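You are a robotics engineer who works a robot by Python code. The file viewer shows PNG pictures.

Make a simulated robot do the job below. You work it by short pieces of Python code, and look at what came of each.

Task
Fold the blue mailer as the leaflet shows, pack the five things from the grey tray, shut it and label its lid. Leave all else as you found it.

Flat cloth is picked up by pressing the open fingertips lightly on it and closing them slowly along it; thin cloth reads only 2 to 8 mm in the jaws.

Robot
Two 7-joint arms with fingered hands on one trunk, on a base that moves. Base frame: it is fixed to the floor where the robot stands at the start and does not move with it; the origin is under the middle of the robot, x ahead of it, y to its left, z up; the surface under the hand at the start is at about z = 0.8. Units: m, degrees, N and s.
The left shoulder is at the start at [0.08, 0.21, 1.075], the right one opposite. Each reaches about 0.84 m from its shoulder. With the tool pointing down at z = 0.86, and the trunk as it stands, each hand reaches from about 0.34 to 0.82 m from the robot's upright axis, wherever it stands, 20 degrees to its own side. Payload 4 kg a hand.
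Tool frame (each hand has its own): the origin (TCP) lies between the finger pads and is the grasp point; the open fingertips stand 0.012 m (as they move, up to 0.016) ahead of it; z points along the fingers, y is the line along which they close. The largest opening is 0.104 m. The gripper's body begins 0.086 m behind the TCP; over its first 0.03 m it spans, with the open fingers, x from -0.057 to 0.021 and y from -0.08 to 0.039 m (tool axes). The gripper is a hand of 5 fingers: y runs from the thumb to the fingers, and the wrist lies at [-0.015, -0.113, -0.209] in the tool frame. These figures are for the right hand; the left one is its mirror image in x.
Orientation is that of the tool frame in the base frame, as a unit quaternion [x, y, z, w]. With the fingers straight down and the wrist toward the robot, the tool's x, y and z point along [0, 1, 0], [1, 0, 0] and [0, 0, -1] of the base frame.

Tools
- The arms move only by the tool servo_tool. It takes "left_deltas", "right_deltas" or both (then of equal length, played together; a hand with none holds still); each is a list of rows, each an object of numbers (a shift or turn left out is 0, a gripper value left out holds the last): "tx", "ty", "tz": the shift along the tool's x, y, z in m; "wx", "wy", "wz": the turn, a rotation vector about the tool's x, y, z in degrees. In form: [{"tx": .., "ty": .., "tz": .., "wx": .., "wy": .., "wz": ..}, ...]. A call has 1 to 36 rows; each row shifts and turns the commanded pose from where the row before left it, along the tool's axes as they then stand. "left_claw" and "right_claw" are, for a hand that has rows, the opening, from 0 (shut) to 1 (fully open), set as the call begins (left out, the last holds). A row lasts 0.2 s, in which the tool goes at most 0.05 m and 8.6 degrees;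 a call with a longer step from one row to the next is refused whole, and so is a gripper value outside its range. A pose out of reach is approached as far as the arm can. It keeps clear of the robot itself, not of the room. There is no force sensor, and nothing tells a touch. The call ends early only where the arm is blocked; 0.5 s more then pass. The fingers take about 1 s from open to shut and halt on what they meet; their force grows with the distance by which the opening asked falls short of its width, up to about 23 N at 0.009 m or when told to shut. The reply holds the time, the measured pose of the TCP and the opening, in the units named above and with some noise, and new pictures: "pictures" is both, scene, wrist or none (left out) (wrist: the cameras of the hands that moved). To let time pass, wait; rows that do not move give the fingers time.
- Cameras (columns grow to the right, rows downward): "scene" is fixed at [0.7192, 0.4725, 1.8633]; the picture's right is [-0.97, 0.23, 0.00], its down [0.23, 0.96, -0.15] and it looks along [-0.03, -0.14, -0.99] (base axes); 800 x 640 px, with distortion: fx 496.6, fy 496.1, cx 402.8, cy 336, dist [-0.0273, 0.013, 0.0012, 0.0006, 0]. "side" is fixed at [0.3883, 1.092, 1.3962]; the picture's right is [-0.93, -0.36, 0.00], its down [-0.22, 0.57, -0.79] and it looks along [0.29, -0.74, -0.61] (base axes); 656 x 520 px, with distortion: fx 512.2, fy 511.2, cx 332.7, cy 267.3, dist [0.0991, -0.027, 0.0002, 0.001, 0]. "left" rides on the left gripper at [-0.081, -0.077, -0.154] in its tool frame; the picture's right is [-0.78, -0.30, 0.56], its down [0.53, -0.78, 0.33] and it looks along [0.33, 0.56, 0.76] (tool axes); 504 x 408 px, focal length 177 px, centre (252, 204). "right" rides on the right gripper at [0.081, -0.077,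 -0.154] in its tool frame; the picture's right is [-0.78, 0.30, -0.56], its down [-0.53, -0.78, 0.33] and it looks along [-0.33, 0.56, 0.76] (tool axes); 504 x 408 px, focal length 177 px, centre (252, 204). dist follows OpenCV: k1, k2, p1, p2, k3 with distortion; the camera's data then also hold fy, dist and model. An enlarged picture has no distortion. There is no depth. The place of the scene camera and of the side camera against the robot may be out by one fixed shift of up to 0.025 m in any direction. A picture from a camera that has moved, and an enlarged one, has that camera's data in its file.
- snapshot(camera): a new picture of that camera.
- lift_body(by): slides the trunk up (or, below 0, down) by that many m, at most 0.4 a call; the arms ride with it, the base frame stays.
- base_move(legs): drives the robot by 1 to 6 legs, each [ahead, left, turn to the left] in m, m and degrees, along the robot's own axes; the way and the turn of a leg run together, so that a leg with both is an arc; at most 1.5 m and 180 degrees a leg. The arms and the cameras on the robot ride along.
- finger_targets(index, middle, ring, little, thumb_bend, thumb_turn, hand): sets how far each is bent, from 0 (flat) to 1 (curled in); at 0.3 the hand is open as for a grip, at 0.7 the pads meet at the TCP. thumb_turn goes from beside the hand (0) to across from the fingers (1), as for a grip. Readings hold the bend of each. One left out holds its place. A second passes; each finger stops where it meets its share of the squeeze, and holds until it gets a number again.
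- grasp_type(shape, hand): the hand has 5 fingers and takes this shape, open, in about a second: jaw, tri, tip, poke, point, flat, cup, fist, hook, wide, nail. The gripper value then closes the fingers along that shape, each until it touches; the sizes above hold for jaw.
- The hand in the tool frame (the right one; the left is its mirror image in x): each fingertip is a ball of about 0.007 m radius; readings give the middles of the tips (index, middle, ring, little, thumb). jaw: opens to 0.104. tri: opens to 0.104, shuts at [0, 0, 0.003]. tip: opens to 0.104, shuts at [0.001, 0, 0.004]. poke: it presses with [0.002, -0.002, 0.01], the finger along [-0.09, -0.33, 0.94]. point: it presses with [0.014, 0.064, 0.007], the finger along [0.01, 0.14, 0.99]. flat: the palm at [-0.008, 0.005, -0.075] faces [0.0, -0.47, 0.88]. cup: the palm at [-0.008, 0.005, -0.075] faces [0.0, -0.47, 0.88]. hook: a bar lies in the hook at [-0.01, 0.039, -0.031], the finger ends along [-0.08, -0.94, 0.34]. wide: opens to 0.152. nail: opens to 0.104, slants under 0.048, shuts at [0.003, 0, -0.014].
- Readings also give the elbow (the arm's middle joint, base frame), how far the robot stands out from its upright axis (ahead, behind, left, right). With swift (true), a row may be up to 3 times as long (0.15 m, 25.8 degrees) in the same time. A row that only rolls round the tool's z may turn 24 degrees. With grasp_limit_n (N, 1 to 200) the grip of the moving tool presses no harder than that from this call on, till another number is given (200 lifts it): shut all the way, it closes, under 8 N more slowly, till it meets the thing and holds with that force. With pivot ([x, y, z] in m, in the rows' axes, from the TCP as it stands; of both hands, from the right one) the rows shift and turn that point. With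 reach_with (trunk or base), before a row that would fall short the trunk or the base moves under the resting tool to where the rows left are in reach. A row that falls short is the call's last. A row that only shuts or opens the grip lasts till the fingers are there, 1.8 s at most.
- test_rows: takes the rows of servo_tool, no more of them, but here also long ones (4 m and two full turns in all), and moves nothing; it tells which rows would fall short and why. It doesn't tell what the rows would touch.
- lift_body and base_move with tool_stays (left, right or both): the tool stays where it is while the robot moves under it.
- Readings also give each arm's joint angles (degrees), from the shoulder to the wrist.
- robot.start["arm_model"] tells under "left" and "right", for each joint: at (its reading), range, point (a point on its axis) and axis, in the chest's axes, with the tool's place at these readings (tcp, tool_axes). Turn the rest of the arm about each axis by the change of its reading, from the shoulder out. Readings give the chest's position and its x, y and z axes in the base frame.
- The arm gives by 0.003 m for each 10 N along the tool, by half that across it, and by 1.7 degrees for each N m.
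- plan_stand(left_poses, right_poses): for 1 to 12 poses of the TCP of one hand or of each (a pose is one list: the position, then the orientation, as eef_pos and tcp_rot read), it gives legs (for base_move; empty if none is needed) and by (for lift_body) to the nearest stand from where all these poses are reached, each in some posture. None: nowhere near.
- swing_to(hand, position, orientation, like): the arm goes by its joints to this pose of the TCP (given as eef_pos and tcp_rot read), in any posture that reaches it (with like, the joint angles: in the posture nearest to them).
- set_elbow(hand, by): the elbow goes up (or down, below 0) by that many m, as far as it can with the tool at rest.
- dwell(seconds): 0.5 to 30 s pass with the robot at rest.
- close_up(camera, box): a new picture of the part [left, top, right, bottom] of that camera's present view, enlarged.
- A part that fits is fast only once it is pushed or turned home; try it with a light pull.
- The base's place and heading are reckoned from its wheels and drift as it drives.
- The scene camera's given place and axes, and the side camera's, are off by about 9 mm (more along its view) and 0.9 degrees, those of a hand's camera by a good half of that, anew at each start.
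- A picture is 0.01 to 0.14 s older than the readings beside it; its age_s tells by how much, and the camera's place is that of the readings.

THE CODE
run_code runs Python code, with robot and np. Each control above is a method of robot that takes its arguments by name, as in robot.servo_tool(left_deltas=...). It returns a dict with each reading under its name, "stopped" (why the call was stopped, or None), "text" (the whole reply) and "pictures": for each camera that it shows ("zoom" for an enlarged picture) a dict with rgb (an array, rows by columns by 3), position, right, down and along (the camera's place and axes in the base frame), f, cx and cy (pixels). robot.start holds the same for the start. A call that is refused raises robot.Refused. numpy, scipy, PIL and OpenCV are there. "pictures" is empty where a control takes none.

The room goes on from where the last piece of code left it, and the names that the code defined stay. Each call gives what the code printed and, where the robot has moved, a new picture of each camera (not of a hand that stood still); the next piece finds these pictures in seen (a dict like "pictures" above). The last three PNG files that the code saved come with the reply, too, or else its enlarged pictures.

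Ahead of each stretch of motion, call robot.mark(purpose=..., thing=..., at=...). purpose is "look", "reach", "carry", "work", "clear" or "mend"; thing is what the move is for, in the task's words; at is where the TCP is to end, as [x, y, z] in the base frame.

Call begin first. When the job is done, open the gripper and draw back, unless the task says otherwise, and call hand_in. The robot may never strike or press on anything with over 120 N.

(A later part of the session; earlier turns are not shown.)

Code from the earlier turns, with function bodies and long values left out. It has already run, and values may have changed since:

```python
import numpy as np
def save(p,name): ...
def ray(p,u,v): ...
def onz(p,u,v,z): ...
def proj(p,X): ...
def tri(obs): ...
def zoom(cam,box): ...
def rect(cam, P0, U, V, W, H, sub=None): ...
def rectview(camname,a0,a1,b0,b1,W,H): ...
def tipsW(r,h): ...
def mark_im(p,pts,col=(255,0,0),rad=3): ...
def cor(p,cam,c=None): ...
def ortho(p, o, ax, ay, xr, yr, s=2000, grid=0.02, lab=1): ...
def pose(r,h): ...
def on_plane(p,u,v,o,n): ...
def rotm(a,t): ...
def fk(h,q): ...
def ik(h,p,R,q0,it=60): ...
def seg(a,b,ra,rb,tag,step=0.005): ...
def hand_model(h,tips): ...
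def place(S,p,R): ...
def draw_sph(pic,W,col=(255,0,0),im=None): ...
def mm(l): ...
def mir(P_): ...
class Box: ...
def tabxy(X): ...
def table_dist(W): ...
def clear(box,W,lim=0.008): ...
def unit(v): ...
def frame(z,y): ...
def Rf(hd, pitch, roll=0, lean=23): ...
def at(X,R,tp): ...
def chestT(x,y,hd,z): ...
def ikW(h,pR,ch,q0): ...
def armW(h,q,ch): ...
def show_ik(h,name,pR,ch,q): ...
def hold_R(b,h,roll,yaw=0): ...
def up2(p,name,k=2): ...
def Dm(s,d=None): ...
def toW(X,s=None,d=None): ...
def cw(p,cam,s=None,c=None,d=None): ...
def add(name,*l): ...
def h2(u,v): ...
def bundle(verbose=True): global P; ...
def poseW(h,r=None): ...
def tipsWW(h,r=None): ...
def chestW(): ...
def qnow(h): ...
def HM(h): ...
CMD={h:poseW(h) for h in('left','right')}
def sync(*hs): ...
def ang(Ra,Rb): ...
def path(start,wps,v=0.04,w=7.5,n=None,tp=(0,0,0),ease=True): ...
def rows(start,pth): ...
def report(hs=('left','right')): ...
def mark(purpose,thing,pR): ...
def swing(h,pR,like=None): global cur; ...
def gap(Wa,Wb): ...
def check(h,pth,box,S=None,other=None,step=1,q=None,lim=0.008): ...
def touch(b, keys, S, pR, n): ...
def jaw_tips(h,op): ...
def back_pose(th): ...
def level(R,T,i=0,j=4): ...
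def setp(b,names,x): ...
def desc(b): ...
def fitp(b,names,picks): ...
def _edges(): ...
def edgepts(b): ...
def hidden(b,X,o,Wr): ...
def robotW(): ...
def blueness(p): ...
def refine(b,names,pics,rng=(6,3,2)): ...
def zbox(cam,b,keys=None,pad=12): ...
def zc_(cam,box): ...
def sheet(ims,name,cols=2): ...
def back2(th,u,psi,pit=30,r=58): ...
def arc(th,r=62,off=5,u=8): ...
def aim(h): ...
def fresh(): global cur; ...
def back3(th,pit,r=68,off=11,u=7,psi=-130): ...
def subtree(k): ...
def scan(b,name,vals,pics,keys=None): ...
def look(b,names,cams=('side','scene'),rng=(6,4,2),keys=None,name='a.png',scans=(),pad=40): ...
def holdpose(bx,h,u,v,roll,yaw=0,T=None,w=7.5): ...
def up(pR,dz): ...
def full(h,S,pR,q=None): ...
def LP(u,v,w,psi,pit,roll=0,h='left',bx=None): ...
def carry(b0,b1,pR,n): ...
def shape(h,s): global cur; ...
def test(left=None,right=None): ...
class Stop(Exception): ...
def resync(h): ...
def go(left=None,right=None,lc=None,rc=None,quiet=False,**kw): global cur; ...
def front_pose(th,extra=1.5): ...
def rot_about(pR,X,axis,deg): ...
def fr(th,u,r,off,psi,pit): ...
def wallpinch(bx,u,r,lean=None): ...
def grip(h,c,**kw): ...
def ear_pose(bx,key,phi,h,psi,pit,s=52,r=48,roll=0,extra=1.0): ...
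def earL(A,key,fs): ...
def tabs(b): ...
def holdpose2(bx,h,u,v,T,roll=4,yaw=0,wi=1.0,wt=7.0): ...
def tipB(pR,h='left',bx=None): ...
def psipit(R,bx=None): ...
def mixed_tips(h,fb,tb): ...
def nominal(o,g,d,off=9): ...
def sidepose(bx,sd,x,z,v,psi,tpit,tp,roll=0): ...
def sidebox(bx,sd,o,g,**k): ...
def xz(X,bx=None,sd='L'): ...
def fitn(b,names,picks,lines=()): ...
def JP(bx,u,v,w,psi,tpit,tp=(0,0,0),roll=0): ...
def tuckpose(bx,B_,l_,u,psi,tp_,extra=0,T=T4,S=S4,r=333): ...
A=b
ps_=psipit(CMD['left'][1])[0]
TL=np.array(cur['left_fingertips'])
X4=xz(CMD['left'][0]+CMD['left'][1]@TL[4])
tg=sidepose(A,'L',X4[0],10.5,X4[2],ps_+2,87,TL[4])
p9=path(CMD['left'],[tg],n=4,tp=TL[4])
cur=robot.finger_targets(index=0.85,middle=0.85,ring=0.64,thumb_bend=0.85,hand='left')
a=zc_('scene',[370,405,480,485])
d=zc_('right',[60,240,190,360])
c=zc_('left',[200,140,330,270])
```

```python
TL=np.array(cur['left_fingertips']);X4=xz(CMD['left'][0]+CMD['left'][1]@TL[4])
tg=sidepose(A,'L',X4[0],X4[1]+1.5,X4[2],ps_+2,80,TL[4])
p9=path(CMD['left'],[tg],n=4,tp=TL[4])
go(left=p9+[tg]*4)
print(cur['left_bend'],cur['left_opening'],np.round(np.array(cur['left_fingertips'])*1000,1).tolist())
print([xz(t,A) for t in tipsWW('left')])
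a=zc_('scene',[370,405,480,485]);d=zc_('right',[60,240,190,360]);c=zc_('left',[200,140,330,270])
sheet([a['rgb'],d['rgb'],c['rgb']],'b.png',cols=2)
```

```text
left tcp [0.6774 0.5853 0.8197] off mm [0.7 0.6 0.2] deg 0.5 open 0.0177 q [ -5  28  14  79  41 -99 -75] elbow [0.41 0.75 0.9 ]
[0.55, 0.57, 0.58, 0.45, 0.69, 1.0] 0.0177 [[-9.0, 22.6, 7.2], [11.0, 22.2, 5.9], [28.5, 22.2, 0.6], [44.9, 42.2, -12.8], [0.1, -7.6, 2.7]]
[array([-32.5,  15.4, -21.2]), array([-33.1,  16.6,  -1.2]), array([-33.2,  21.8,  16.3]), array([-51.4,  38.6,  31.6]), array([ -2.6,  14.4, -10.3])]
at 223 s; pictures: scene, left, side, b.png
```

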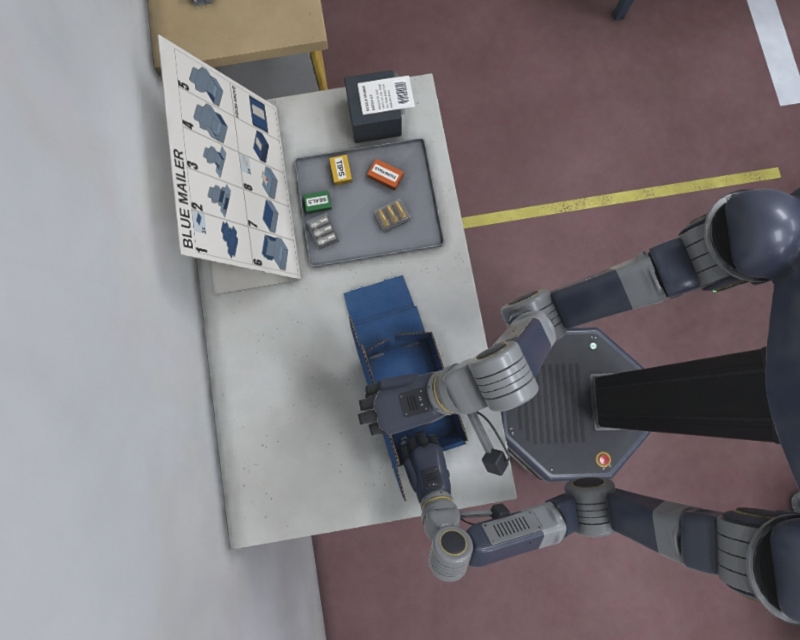

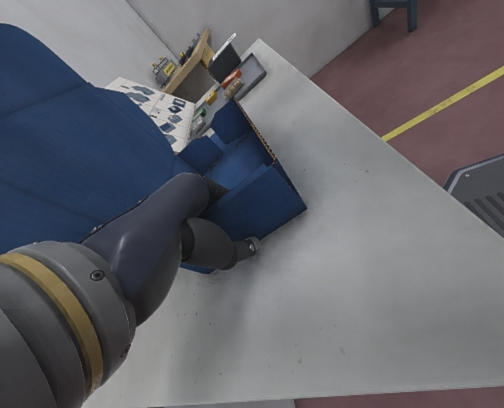

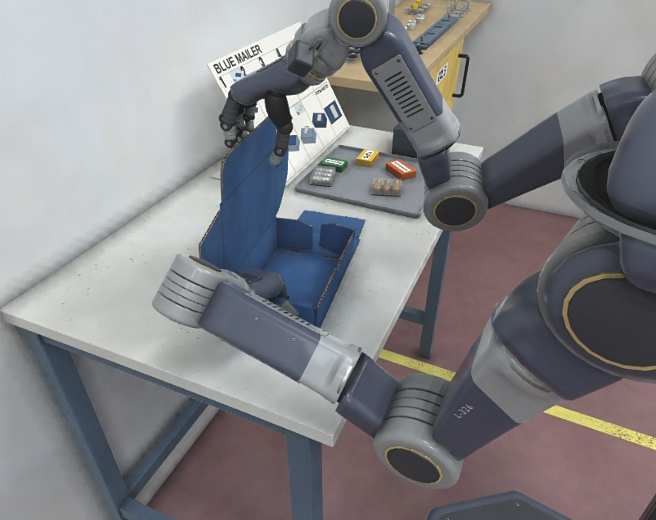

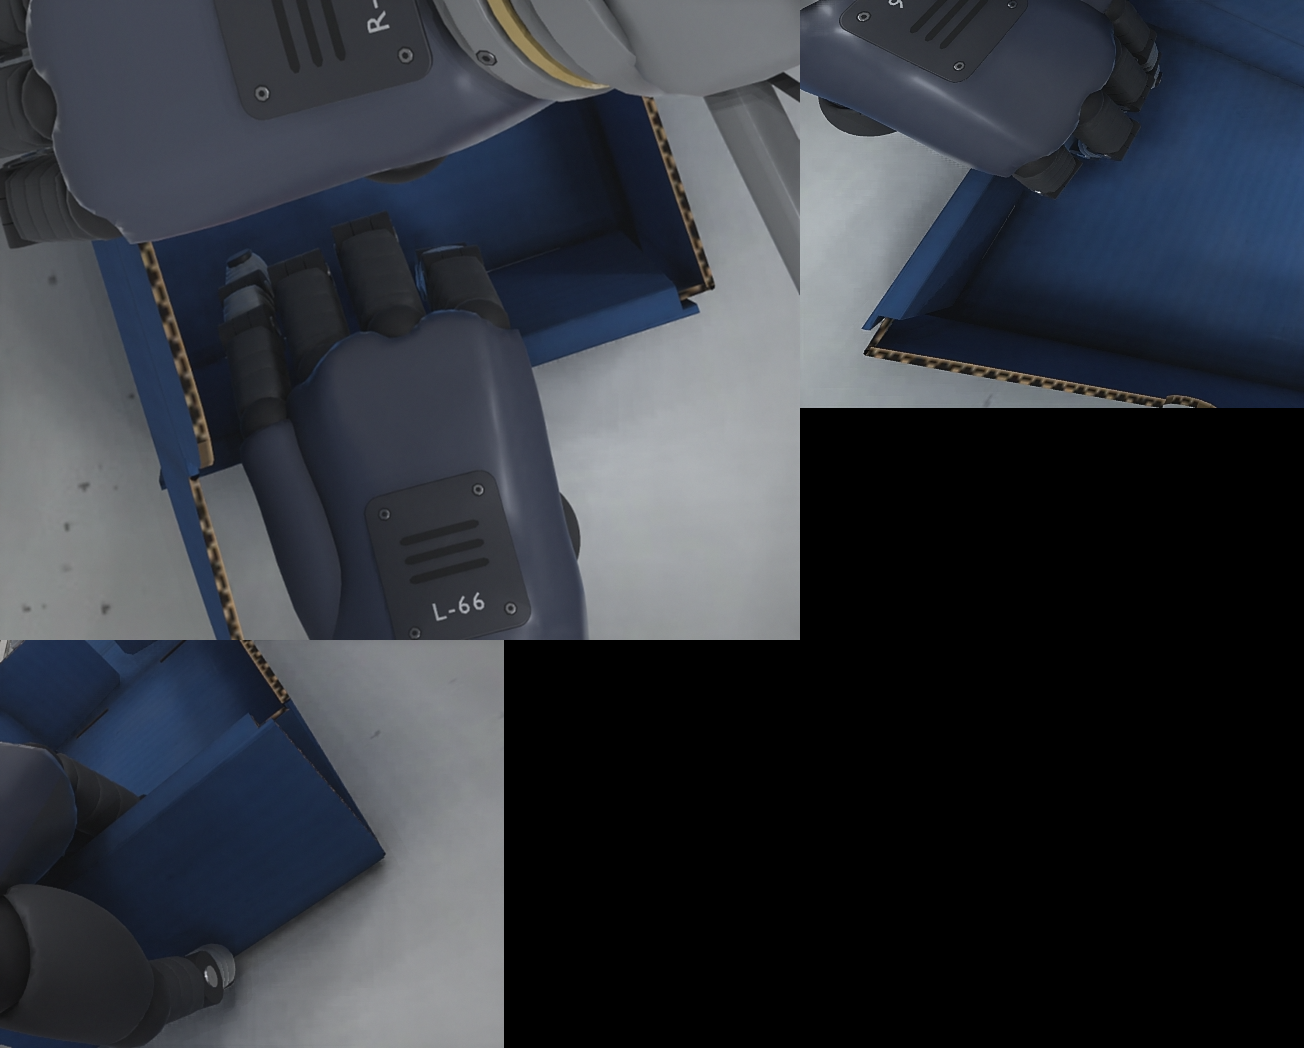

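```python
TL=np.array(cur['left_fingertips']);X4=xz(CMD['left'][0]+CMD['left'][1]@TL[4])
tg=sidepose(A,'L',X4[0],X4[1]-1,X4[2],ps_+2,71,TL[4])
p9=path(CMD['left'],[tg],n=5,tp=TL[4])
go(left=p9+[tg]*4)
print(cur['left_bend'],cur['left_opening'],np.round(np.array(cur['left_fingertips'])*1000,1).tolist())
print([xz(t,A) for t in tipsWW('left')])
a=zc_('scene',[370,405,480,485]);d=zc_('right',[60,240,190,360]);c=zc_('left',[200,140,330,270])
sheet([a['rgb'],d['rgb'],c['rgb']],'b.png',cols=2)
```

```text
left tcp [0.6774 0.5855 0.818 ] off mm [ 0.7  0.1 -1.5] deg 0.2 open 0.0161 q [ -4  26  18  77  49 -98 -80] elbow [0.4  0.75 0.9 ]
[0.55, 0.57, 0.58, 0.45, 0.69, 1.0] 0.0161 [[-7.7, 23.2, 7.1], [11.0, 22.2, 5.9], [28.2, 22.5, 2.1], [44.9, 42.2, -12.8], [-0.8, -7.1, 1.9]]
[array([-33.1,  17.5, -19.9]), array([-32.9,  18.4,  -1.2]), array([-32.9,  22.1,  16.1]), array([-47.6,  42.6,  31.9]), array([ -3.2,  12.6, -11.2])]
at 225 s; pictures: scene, left, side, b.png
```

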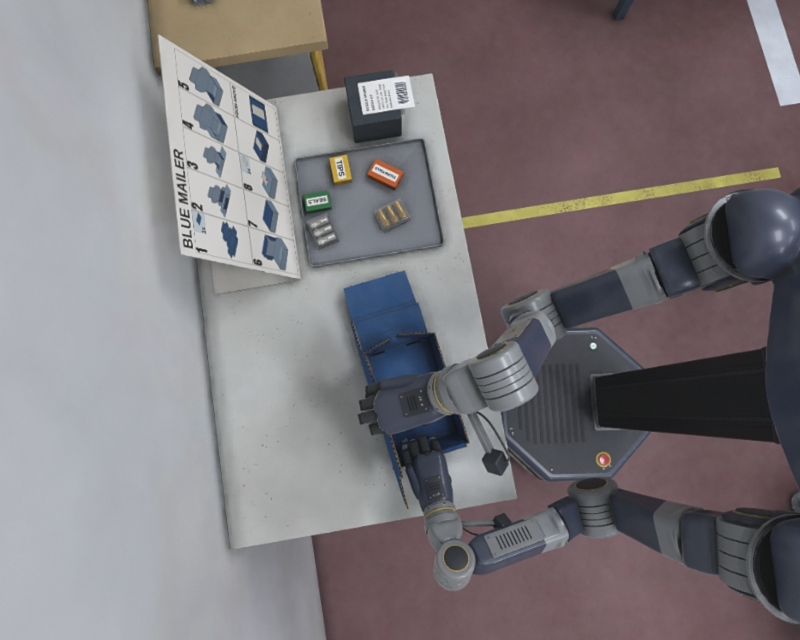

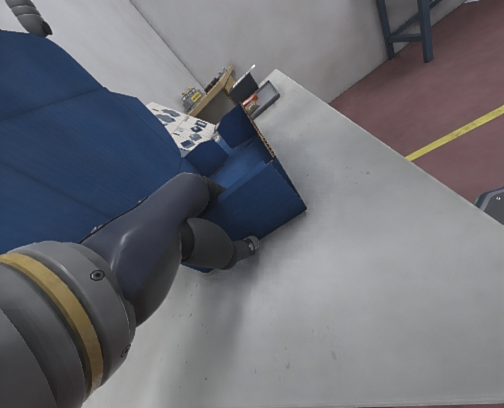

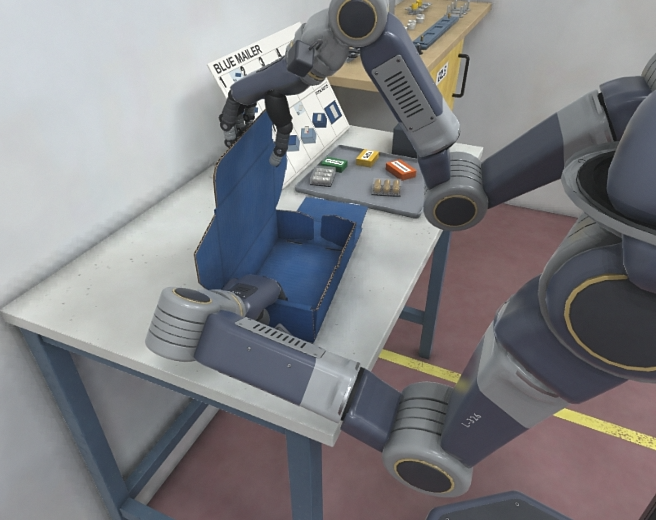

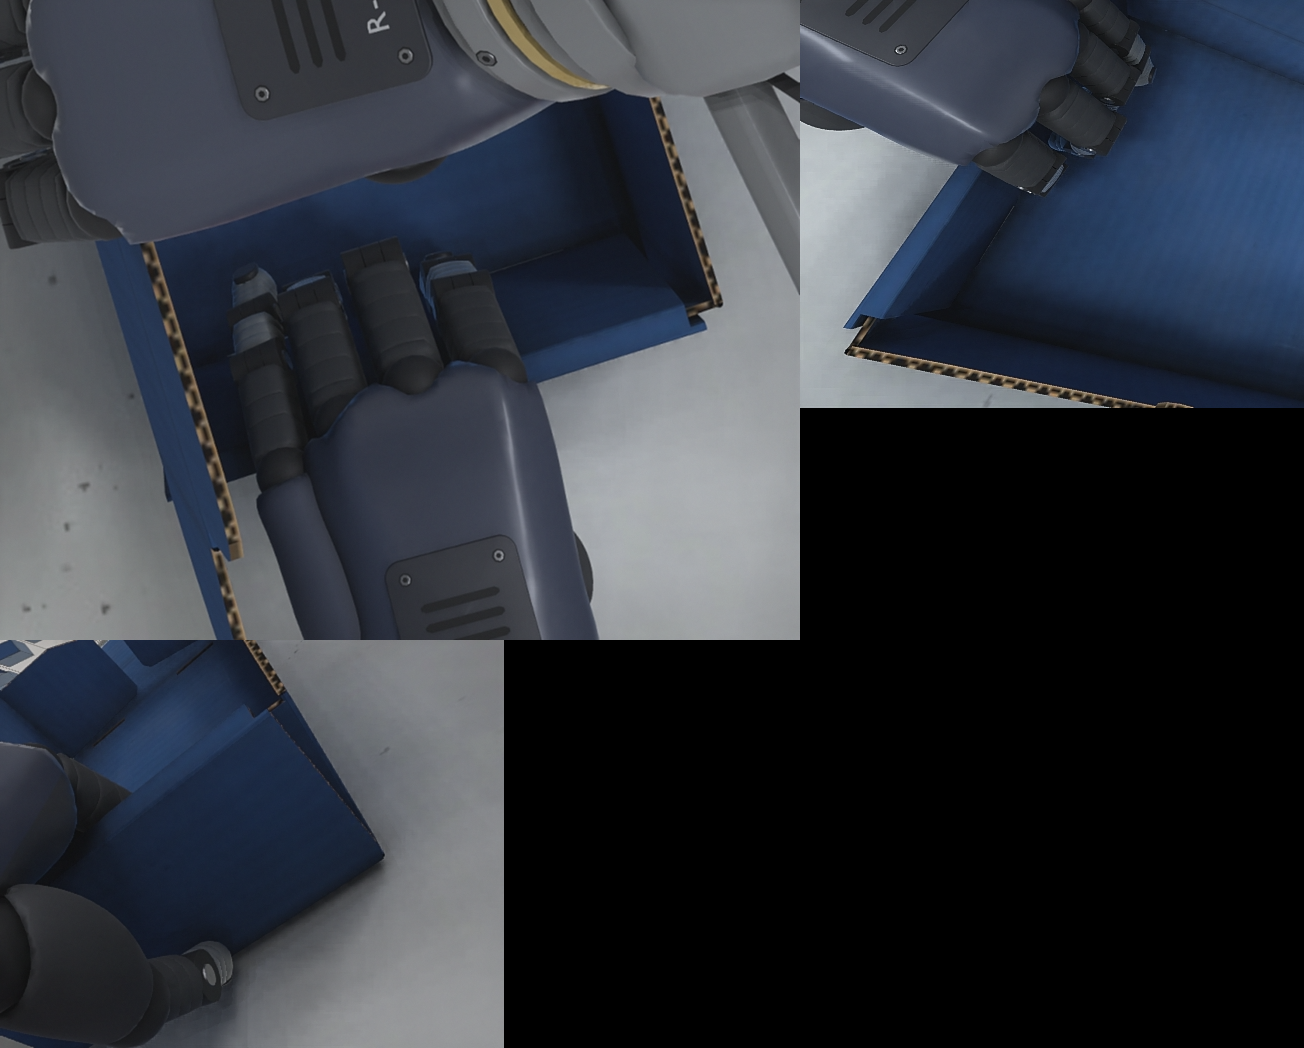

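```python
cur=robot.finger_targets(index=0.86,middle=0.86,ring=0.7,thumb_bend=0.86,hand='left')
print(cur['left_bend'],cur['left_opening'],np.round(np.array(cur['left_fingertips'])*1000,1).tolist())
print([xz(t,A) for t in tipsWW('left')])
a=zc_('scene',[370,405,480,485]);d=zc_('right',[60,240,190,360]);c=zc_('left',[200,140,330,270])
sheet([a['rgb'],d['rgb'],c['rgb']],'b.png',cols=2)
```

```text
[0.56, 0.58, 0.59, 0.45, 0.68, 1.0] 0.0149 [[-7.0, 21.8, 5.6], [10.7, 19.2, 7.6], [28.8, 18.7, 2.6], [44.9, 42.2, -12.8], [-0.5, -6.2, 2.3]]
[array([-31.3,  18.7, -19. ]), array([-30.6,  16.1,  -1.2]), array([-29.5,  20.7,  17. ]), array([-47.5,  43. ,  31.9]), array([ -4.2,  12.7, -10.9])]
at 226 s; pictures: scene, side, b.png
```

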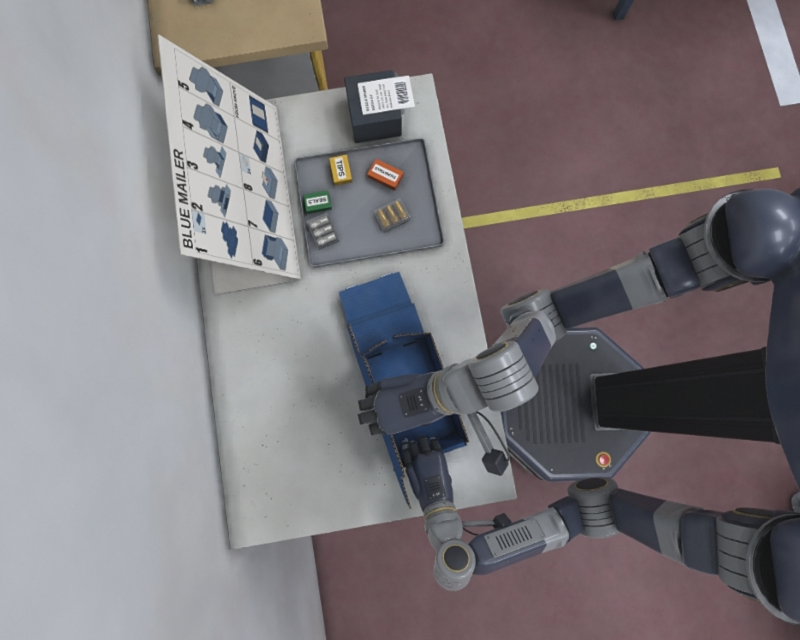

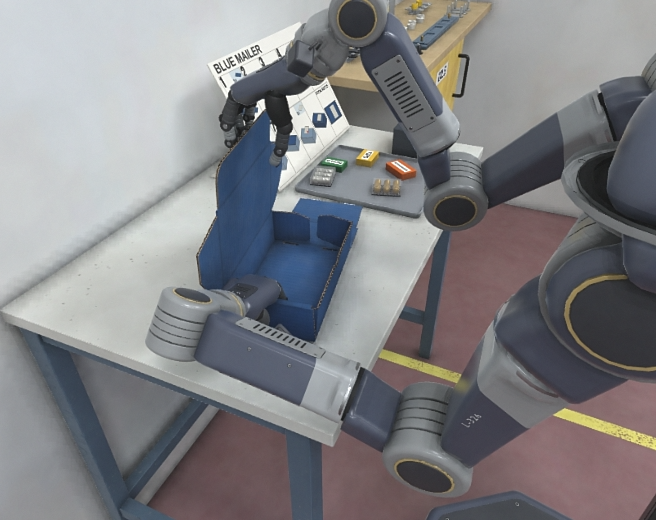

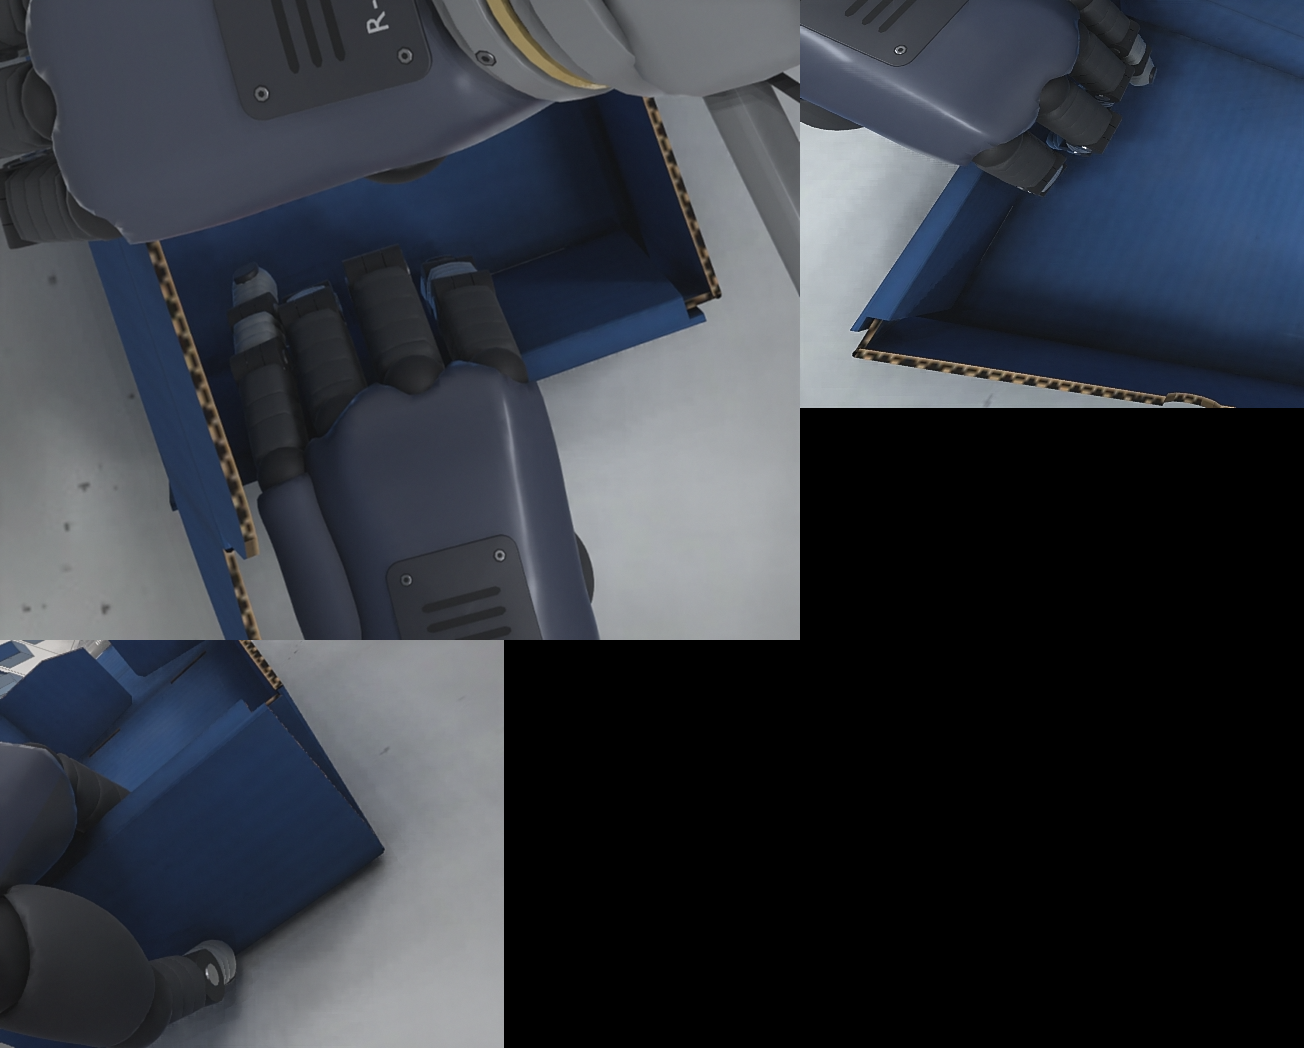

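```python
def gapmm(h='left'):
    t=np.array(cur[h+'_fingertips']);return round((t[:2,1].mean()-t[4,1])*1000,1)
for k in range(3):
    g0=gapmm();x=0.87+0.01*k
    cur=robot.finger_targets(index=x,middle=x,thumb_bend=x,hand='left')
    print(cur['left_bend'],cur['left_opening'],gapmm(),np.round(np.array(cur['left_fingertips'])*1000,1).tolist())
    if gapmm()<21.5 or g0-gapmm()<0.7: break
print([xz(t,A) for t in tipsWW('left')])
a=zc_('scene',[370,405,480,485]);d=zc_('right',[60,240,190,360]);c=zc_('left',[200,140,330,270])
sheet([a['rgb'],d['rgb'],c['rgb']],'b.png',cols=2)
```

```text
[0.57, 0.59, 0.6, 0.45, 0.69, 1.0] 0.0144 27.4 [[-7.4, 19.5, 6.1], [12.0, 19.2, 7.1], [29.4, 18.0, 3.4], [44.9, 42.2, -12.8], [-0.4, -8.0, 2.0]]
[array([-29.3,  17.1, -19.4]), array([-30.5,  16.1,  -0.1]), array([-29.2,  19.2,  17.4]), array([-47.7,  42.5,  31.8]), array([ -2.4,  12. , -10.8])]
at 227 s; pictures: scene, side, b.png
```

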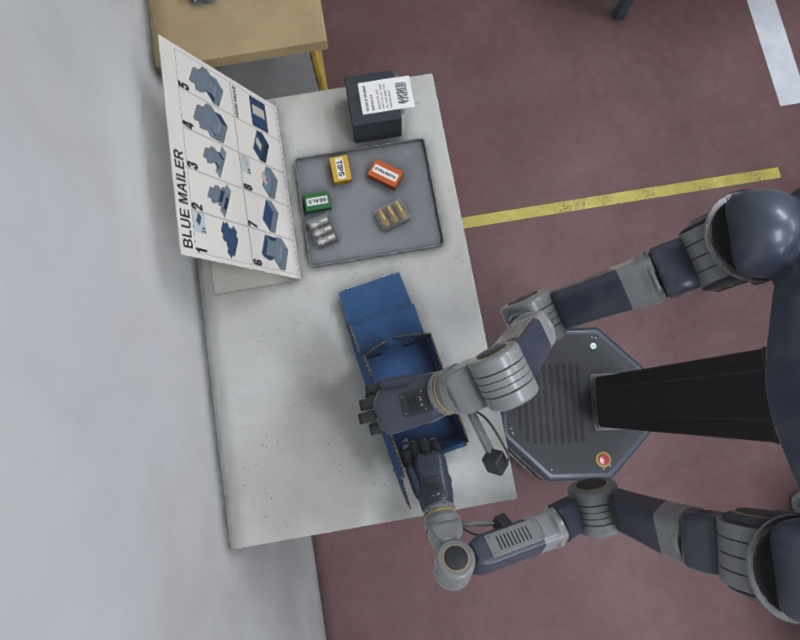

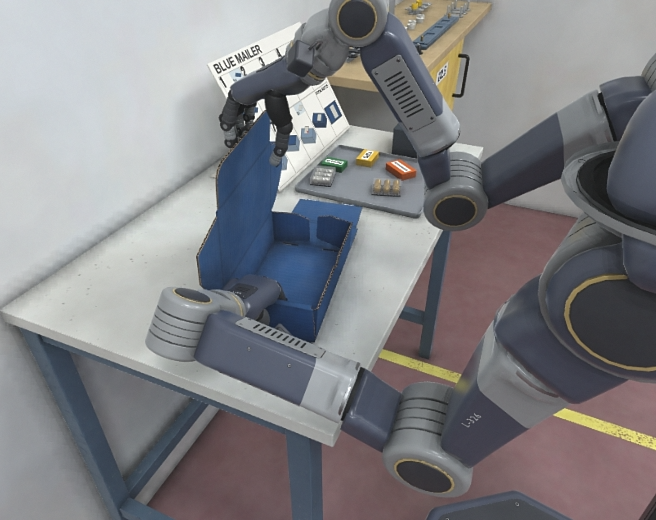

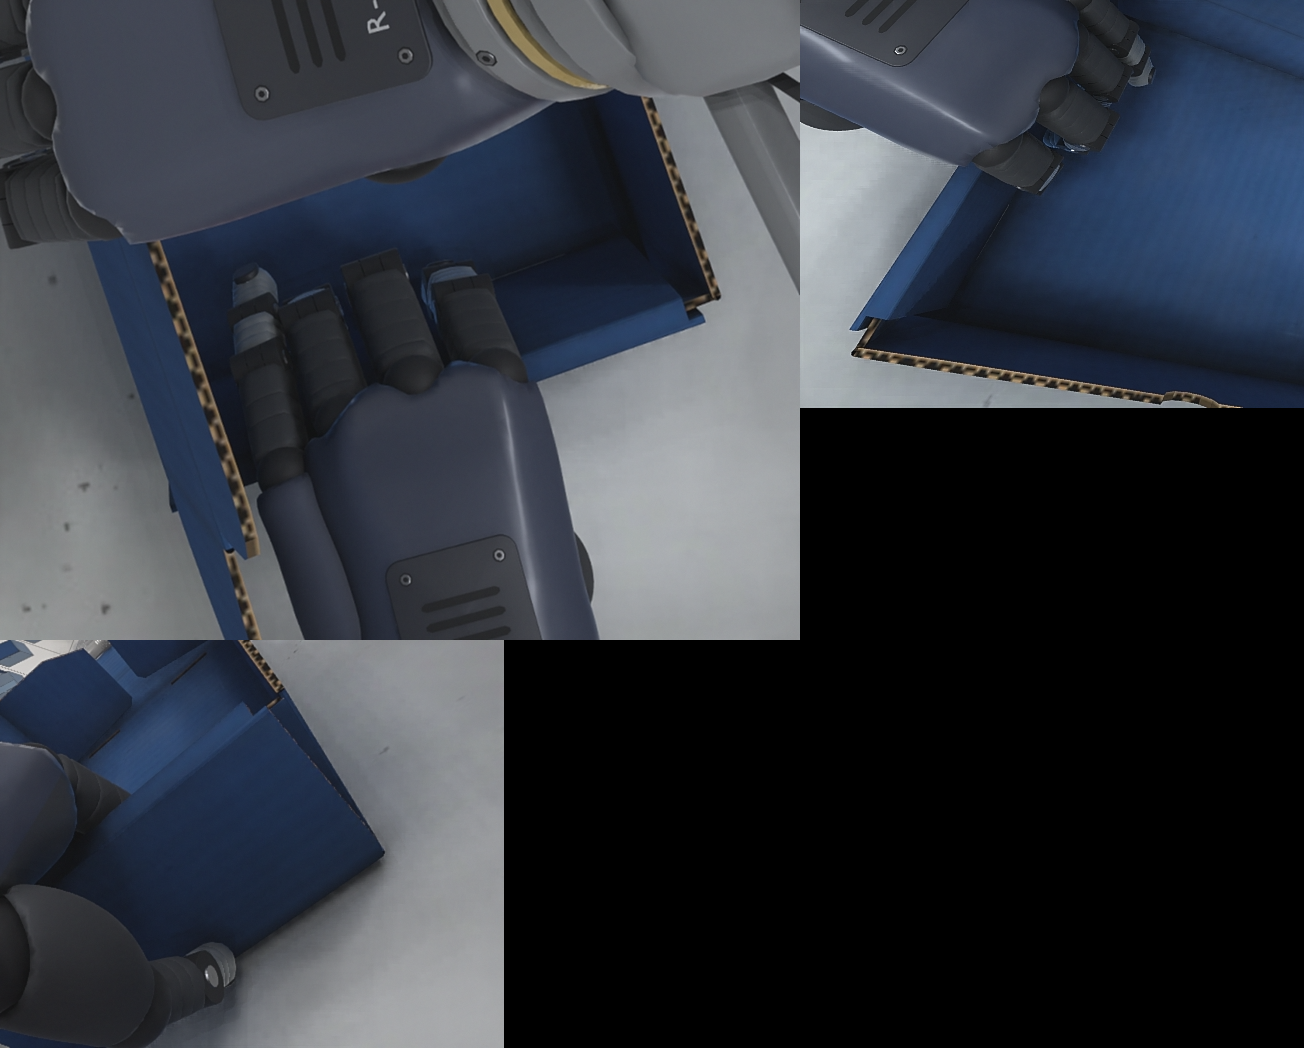

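```python
TL=np.array(cur['left_fingertips']);Tf=(TL[0]+TL[1])/2
Xf=xz(CMD['left'][0]+CMD['left'][1]@Tf);print(Xf)
w1=sidepose(A,'L',Xf[0],10.5,Xf[2],ps_+2,82,Tf);w2=sidepose(A,'L',Xf[0],7.5,Xf[2],ps_+2,101,Tf)
X4=xz(w2[0]+w2[1]@TL[4]);print(X4)
w3=sidepose(A,'L',X4[0],X4[1]+2.5,X4[2],ps_+2,92,TL[4])
pa=path(CMD['left'],[w1,w2],w=6,tp=Tf);pb_=path(pa[-1],[w3],n=4,tp=TL[4])
check('left',[w2],A.w(iL=86),hand_model('left',TL),full('right',HM('right'),poseW('right')),lim=.012)
if test(left=pa+pb_):
    go(left=pa)
    print(gapmm(),[xz(t,A) for t in tipsWW('left')])
    go(left=pb_+[w3]*3)
    print(cur['left_bend'],cur['left_opening'],gapmm(),np.round(np.array(cur['left_fingertips'])*1000,1).tolist())
    print([xz(t,A) for t in tipsWW('left')])
    a=zc_('scene',[370,405,480,485]);d=zc_('right',[60,240,190,360]);c=zc_('left',[200,140,330,270])
    sheet([a['rgb'],d['rgb'],c['rgb']],'b.png',cols=2)
```

```text
[-29.9  18.3 -10.3]
[ -3.8  17.2 -11.6]
0 [  -9   34    4   78   23 -102  -65]  thumb-oL:-11.2 thumb-sL:-10.2 thumb-eFL:-8.1 thumb-iL:-5.1 middle-base:-1.7 itip-base:-0.7 middle-table:1.3 (96, 'wrist', 'thumb')
every row is in reach
left tcp [0.676  0.5826 0.8205] off mm [-0.8 -0.1  1.5] deg 0.9 open 0.0121 q [  -9   34    4   79   24 -103  -65] elbow [0.43 0.73 0.91]
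26.0 [array([-27.9,  10.2, -20.5]), array([-27. ,   9.6,  -1.9]), array([-26.8,  14.1,  16.4]), array([-58.6,  24.4,  29.7]), array([ -2.3,  17.8, -12.7])]
left tcp [0.6771 0.582  0.8226] off mm [ 0.3 -0.9 -0.1] deg 0.6 open 0.0071 q [  -7   31    8   80   31 -101  -69] elbow [0.43 0.74 0.91]
[0.59, 0.62, 0.64, 0.45, 0.74, 1.0] 0.0071 18.4 [[-6.9, 17.1, 6.0], [12.0, 14.1, 7.4], [29.8, 11.9, 2.9], [45.3, 41.8, -13.3], [-2.1, -2.8, 1.1]]
[array([-29.3,  14.8, -19.3]), array([-27.4,  13.5,  -0.2]), array([-26.4,  18.1,  17.7]), array([-57.6,  33.5,  31.3]), array([ -9.9,  20.3, -13.3])]
at 230 s; pictures: scene, left, side, b.png
```

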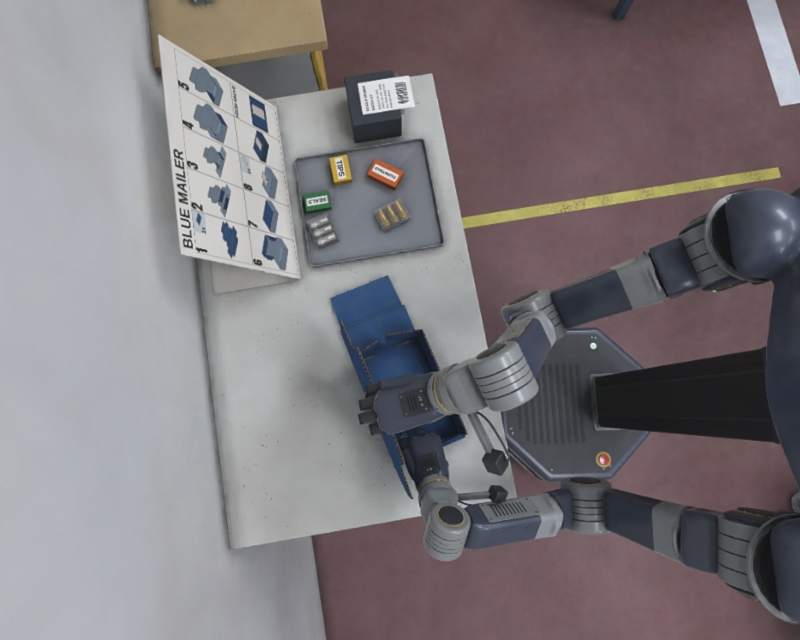

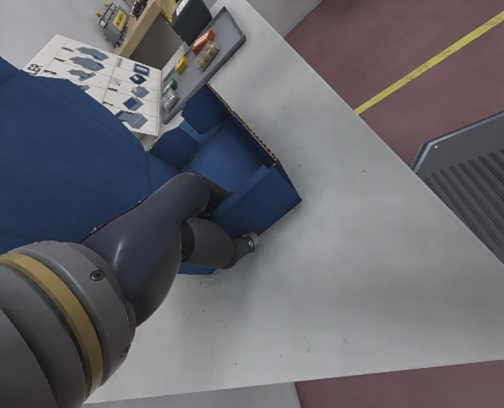

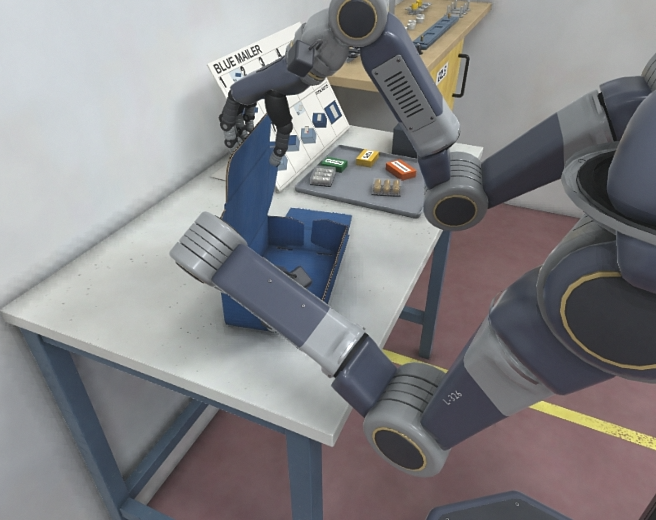

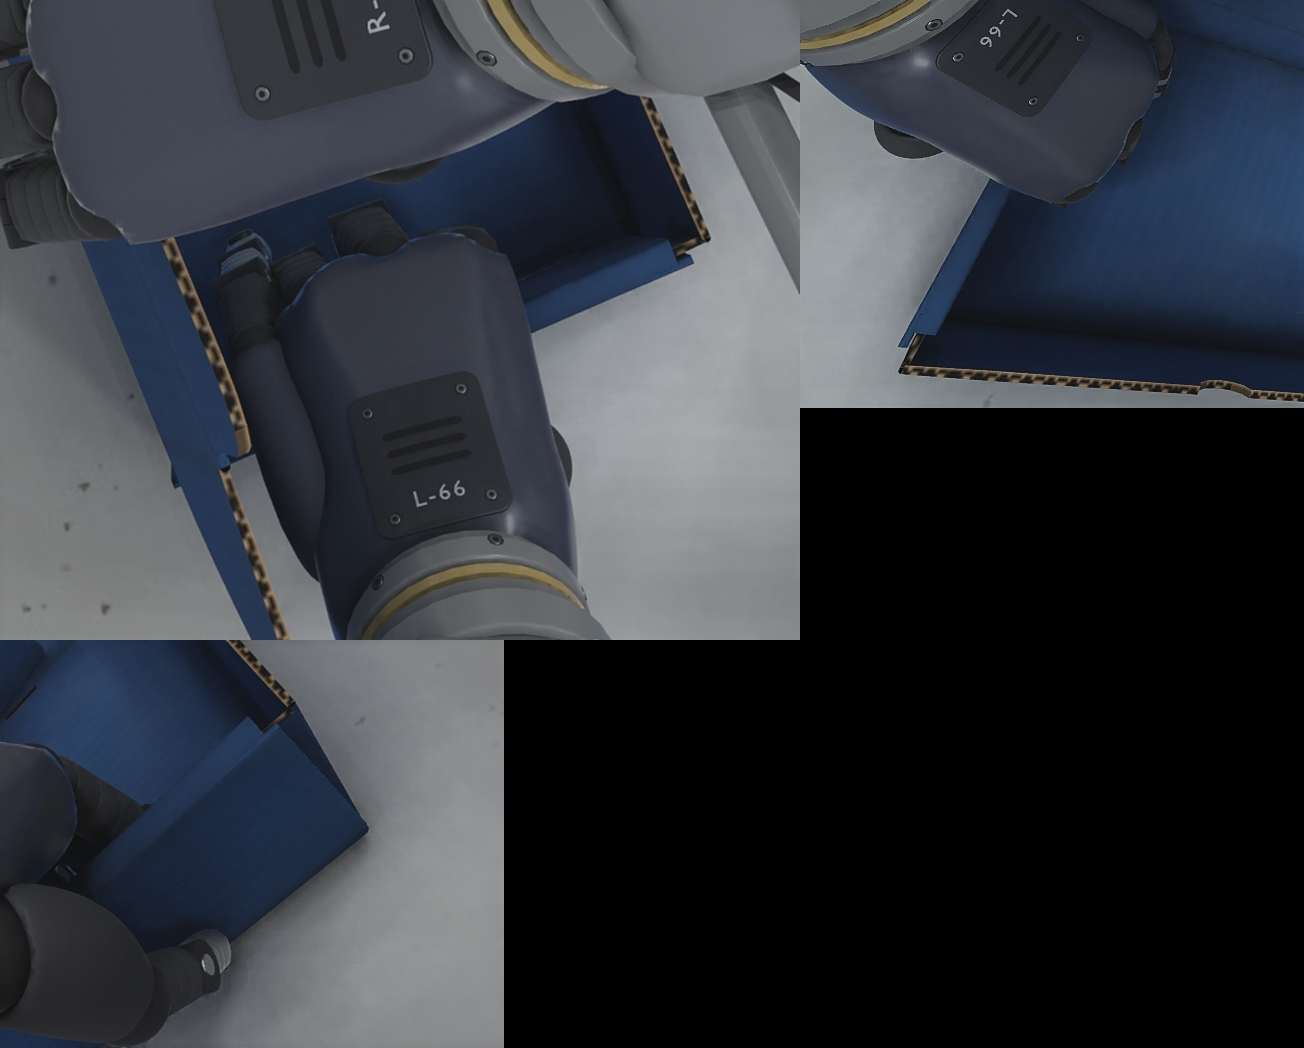

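```python
print(cur['text']);print([k for k in cur if k not in('text','pictures')])
b=look(setp(A.w(sL=70,iL=110,F=81),['x','y','hd'],[5,-10,4.0]),['x','y','hd','B','lid','F'],rng=(10,6,4,2))
a=zc_('scene',[435,415,475,455]);d=zc_('right',[70,315,120,360]);c=zc_('left',[250,145,300,195])
sheet([a['rgb'],d['rgb'],c['rgb']],'b.png',cols=3)
```

```text
t: 230.2
left_eef_pos: [0.6839, 0.5876, 0.8226]
left_tcp_rot: [1.0, 0.009, 0.001, -0.014]
left_opening: 0.0071
left_shape: fingers
left_bend: [0.59, 0.62, 0.64, 0.45, 0.74, 1.0]
left_fingertips: [[-0.0069, 0.0171, 0.006], [0.012, 0.0141, 0.0074], [0.0298, 0.0119, 0.0029], [0.0453, 0.0418, -0.0133], [-0.0021, -0.0028, 0.0011]]
left_joint angles: [-7.3, 31.4, 8.2, 80.5, 30.9, -101.1, -68.8]
left_elbow: [0.4267, 0.742, 0.9078]
right_eef_pos: [0.7328, 0.5022, 1.0663]
right_tcp_rot: [0.695, 0.716, 0.05, 0.047]
right_opening: 0.0409
right_shape: jaw
right_bend: [0.53, 0.54, 0.54, 0.54, 0.54, 1.0]
right_fingertips: [[0.006, 0.0281, 0.0042], [-0.0113, 0.0282, 0.0035], [-0.0287, 0.0288, 0.0001], [-0.0422, 0.0309, -0.0125], [0.0003, -0.0295, 0.0029]]
right_joint angles: [-16.6, 59.0, -14.5, 88.8, 1.2, -102.9, 17.0]
right_elbow: [0.4592, 0.3952, 1.0063]
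left joints allow a turn about the tool's z of: [110.0, -180.0]
trunk travel left (down, up): [-0.549, 0.291]
robot x, y, heading: [0.1737, 0.5969, -11.2]
stands out: [0.629, 0.27, 0.283, 0.29]
chest position: [0.1777, 0.5992, 1.1737]
chest axes: [[0.9806, -0.1958, -0.0029], [0.1958, 0.9806, -0.0004], [0.0029, -0.0001, 1.0]]
['stopped', 't', 'left_eef_pos', 'left_tcp_rot', 'left_opening', 'left_shape', 'left_bend', 'left_fingertips', 'left_joint angles', 'left_elbow', 'right_eef_pos', 'right_tcp_rot', 'right_opening', 'right_shape', 'right_bend', 'right_fingertips', 'right_joint angles', 'right_elbow', "left joints allow a turn about the tool's z of", 'trunk travel left (down, up)', 'robot x, y, heading', 'stands out', 'chest position', 'chest axes']
x 0.7016 y 0.4652 hd 9.64 F=76.8 B=93.4 lid=0.2 eFR=76.9 eBR=81.2 eFL=91.0 eBL=90.0 oL=89.4 sL=70.0 iL=110.0 | n [263, 587] unsure: []
at 230 s; pictures: a.png, b.png
```

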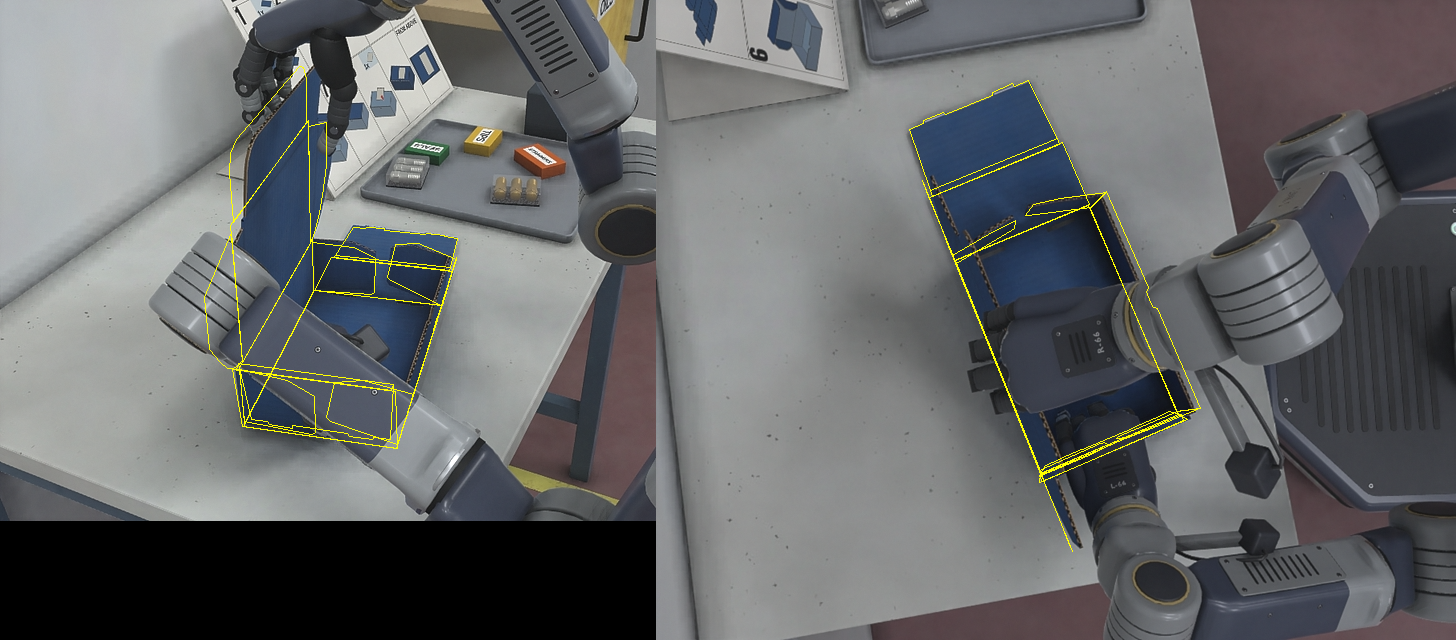

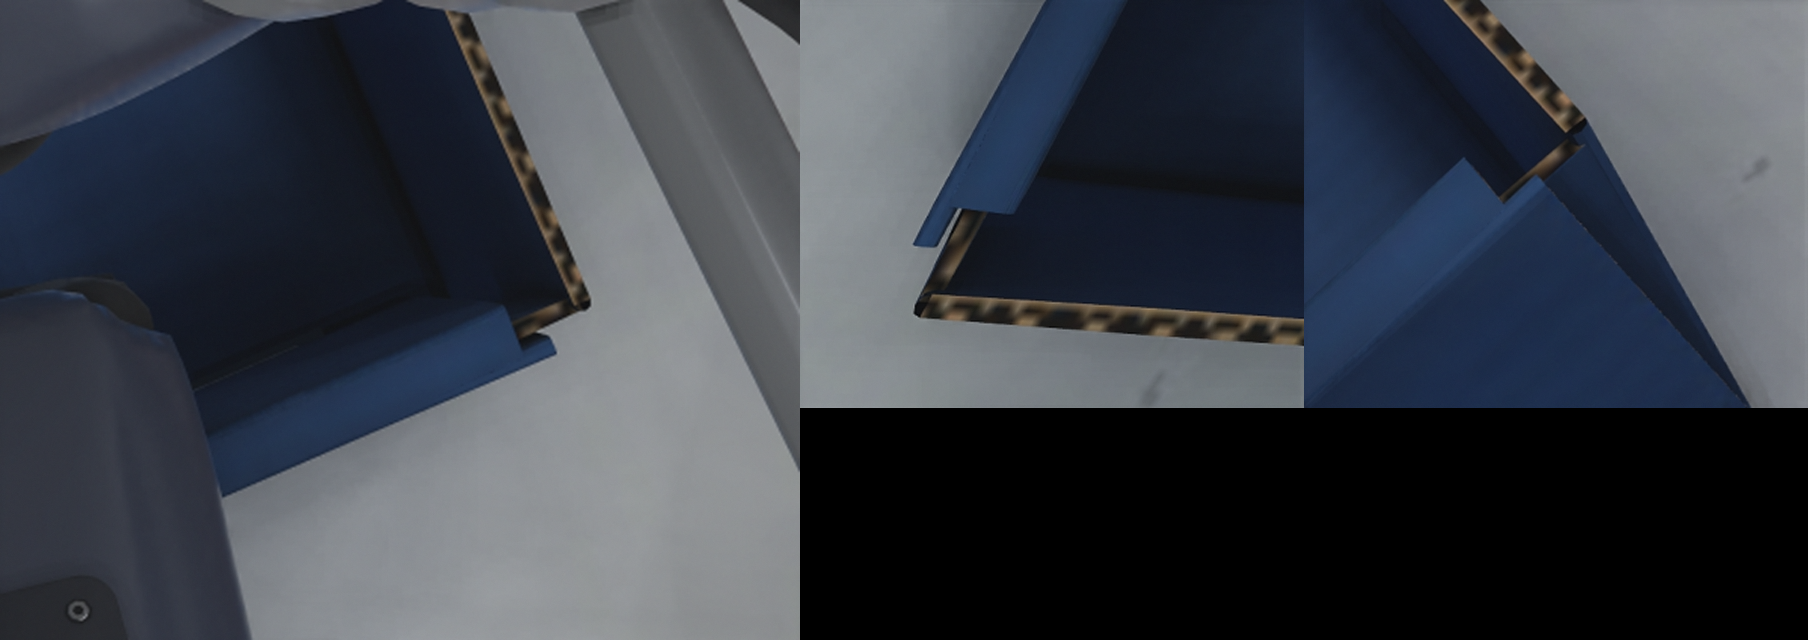

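```python
b=fitn(b.w(F=82,B=91,lid=6),['x','y','hd','F'],[(PICS[1],'iR',263.5,68,0,909-656,130),(PICS[1],'iR',263.5,-68,0,1029-656,82),(a,'F',-112.5,-145,0,582,303),(a,'oL',-187.5,-75.5,0,552,345)])
A=b;print([xz(t,A) for t in tipsWW('left')],psipit(CMD['left'][1]))
T0=jaw_tips('right',0.0);S0=hand_model('right',T0)
def pushpose(bb,key,pt,R,S,tp,extra=0,sgn=-1):
    n=bb.frames()[key][0][:,2]*(-sgn)
    p,R=at(bb.pt(key,*pt,sgn*25),R,tp)
    for _ in range(8):
        d=bb.dist(place(S,p,R))[key].min();p=p+n*d
    return (p+n*extra/1000,R)
OL=full('left',HM('left'),poseW('left'))
for ps,tp_ in[(20,45),(30,45),(20,55),(10,50)]:
    R_=Rf(A.hd+ps,tp_-23);P1=pushpose(A.w(F=91),'F',(-92,-128),R_,S0,T0[1])
    print(ps,tp_,np.round(A.B(P1[0]+P1[1]@T0[1]),1))
    check('right',[(P1[0]-A.R[:,1]*.03,P1[1]),P1],[A,A.w(F=91)],S0,OL,lim=.01)
```

```text
x 0.6993 y 0.4657 hd 10.11 F=84.4 B=91.0 lid=6.0 eFR=76.9 eBR=81.2 eFL=91.0 eBL=90.0 oL=89.4 sL=70.0 iL=110.0 res mm [ 0.7  0.7 -0.4 -0.9 -0.2 -0.5 -0.   0.7]
[array([-13.2,  14.8, -10.9]), array([-13.2,  13.5,   8.2]), array([-14. ,  18.1,  26.1]), array([-46.3,  33.5,  36.7]), array([ 5.5, 20.3, -3.1])] (np.float64(-98.7), np.float64(69.0))
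20 45 [-92.  -86.5  54.7]
0 [-42 -23  10 112  55 -11 -52]   (80, 'ring', 'index')
1 [-40 -17  11 108  53 -15 -51]  ring-F:0.0 little-F:2.0 middle-F:3.6 itip-F:9.5 (51, 'ring', 'index')
30 45 [-92.  -90.1  54.8]
0 [-15 -19   0 110  76 -38 -79]   (81, 'ring', 'index')
1 [-15 -13   0 106  73 -38 -75]  little-F:0.0 ring-F:0.8 middle-F:7.2 (52, 'ring', 'index')
20 55 [-92.  -89.3  54.8]
0 [-14 -19 -10 117  30 -32 -35]   (79, 'ring', 'index')
1 [-13 -13 -11 113  29 -33 -32]  ring-F:0.0 little-F:2.5 middle-F:3.6 (50, 'ring', 'index')
10 50 [-92.  -85.   54.7]
0 [-16 -22 -17 115  -6 -16  -1]   (80, 'ring', 'index')
1 [-15 -16 -18 111  -5 -19   0]  ring-F:-0.0 middle-F:0.6 little-F:5.0 itip-F:5.2 itip-oL:6.8 itip-eFL:6.9 itip-iL:9.9 (50, 'middle', 'index')
at 230 s; pictures: none, as the robot has not moved
```

```python
T3=jaw_tips('right',0.3);S3=hand_model('right',T3)
r0=CMD['right']
pu=path(r0,[(r0[0]+A.R@mm([0,8,32]),r0[1])],v=.025,ease=False)
e0=JP(A,-99,-104,61,6,57,T3[4]);e1=JP(A,-99,-80,61,6,57,T3[4])
wr=[JP(A,-30,-45,270,-3,76,T3[4]),JP(A,-80,-108,150,3,64,T3[4]),JP(A,-98,-108,85,6,58,T3[4]),e0]
pd=path(pu[-1],wr,v=[.045,.045,.035,.02],tp=T3[4]);pp=path(e0,[e1],v=.007,tp=T3[4])
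q=check('right',pu+pd+pp[-1:],[A]*len(pu+pd)+[A.w(F=91)],S3,OL,lim=.01)
print([np.round(A.B(e1[0]+e1[1]@t),1) for t in T3])
test(right=pu+pd+pp)
```

```text
0 [ -17   62  -14   87    1 -104   17]  ring-tuck:-3.1 middle-tuck:-1.7 itip-tuck:0.8 index-tuck:7.2 little-tuck:7.3 (137, 'thumb', 'wrist')
1 [ -17   65  -14   85    2 -105   17]  middle-tuck:8.7 (141, 'thumb', 'wrist')
2 [ -16   61  -14   92    2 -106   16]  itip-tuck:5.1 middle-tuck:5.8 (143, 'itip', 'wrist')
3 [ -14   54  -15  104    4 -107   14]   (138, 'itip', 'wrist')
4 [ -14   47  -17  113    3 -105   14]   (130, 'itip', 'wrist')
5 [-14  36 -20 120  -1 -99  14]   (110, 'itip', 'wrist')
6 [-13  23 -24 125  -6 -88  15]   (84, 'itip', 'palm')
7 [-13  11 -27 125 -11 -75  14]   (59, 'itip', 'palm')
8 [-12   2 -28 123 -14 -61  14]   (40, 'itip', 'palm')
9 [-11  -5 -27 120 -16 -48  13]   (31, 'middle', 'palm')
10 [-11  -8 -27 117 -17 -42  13]  itip-sL:8.7 itip-iL:9.9 (28, 'middle', 'palm')
11 [-11  -8 -27 116 -17 -39  13]  itip-sL:1.7 itip-iL:2.8 itip-oL:6.6 itip-eFL:8.3 (26, 'middle', 'palm')
12 [-11  -3 -27 112 -15 -40  14]  thumb-F:-3.5 itip-sL:1.7 itip-iL:2.8 thumb-eFL:5.4 thumb-iL:5.4 itip-oL:6.6 thumb-oL:8.8 (3, 'middle', 'palm')
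[array([-109.1,  -41.6,   85.3]), array([-92.2, -39.6,  85.1]), array([-75.8, -39.2,  89. ]), array([-60.2, -44.9, 101.1]), array([-99., -80.,  61.])]
every row is in reach
at 230 s; pictures: scene, side
```

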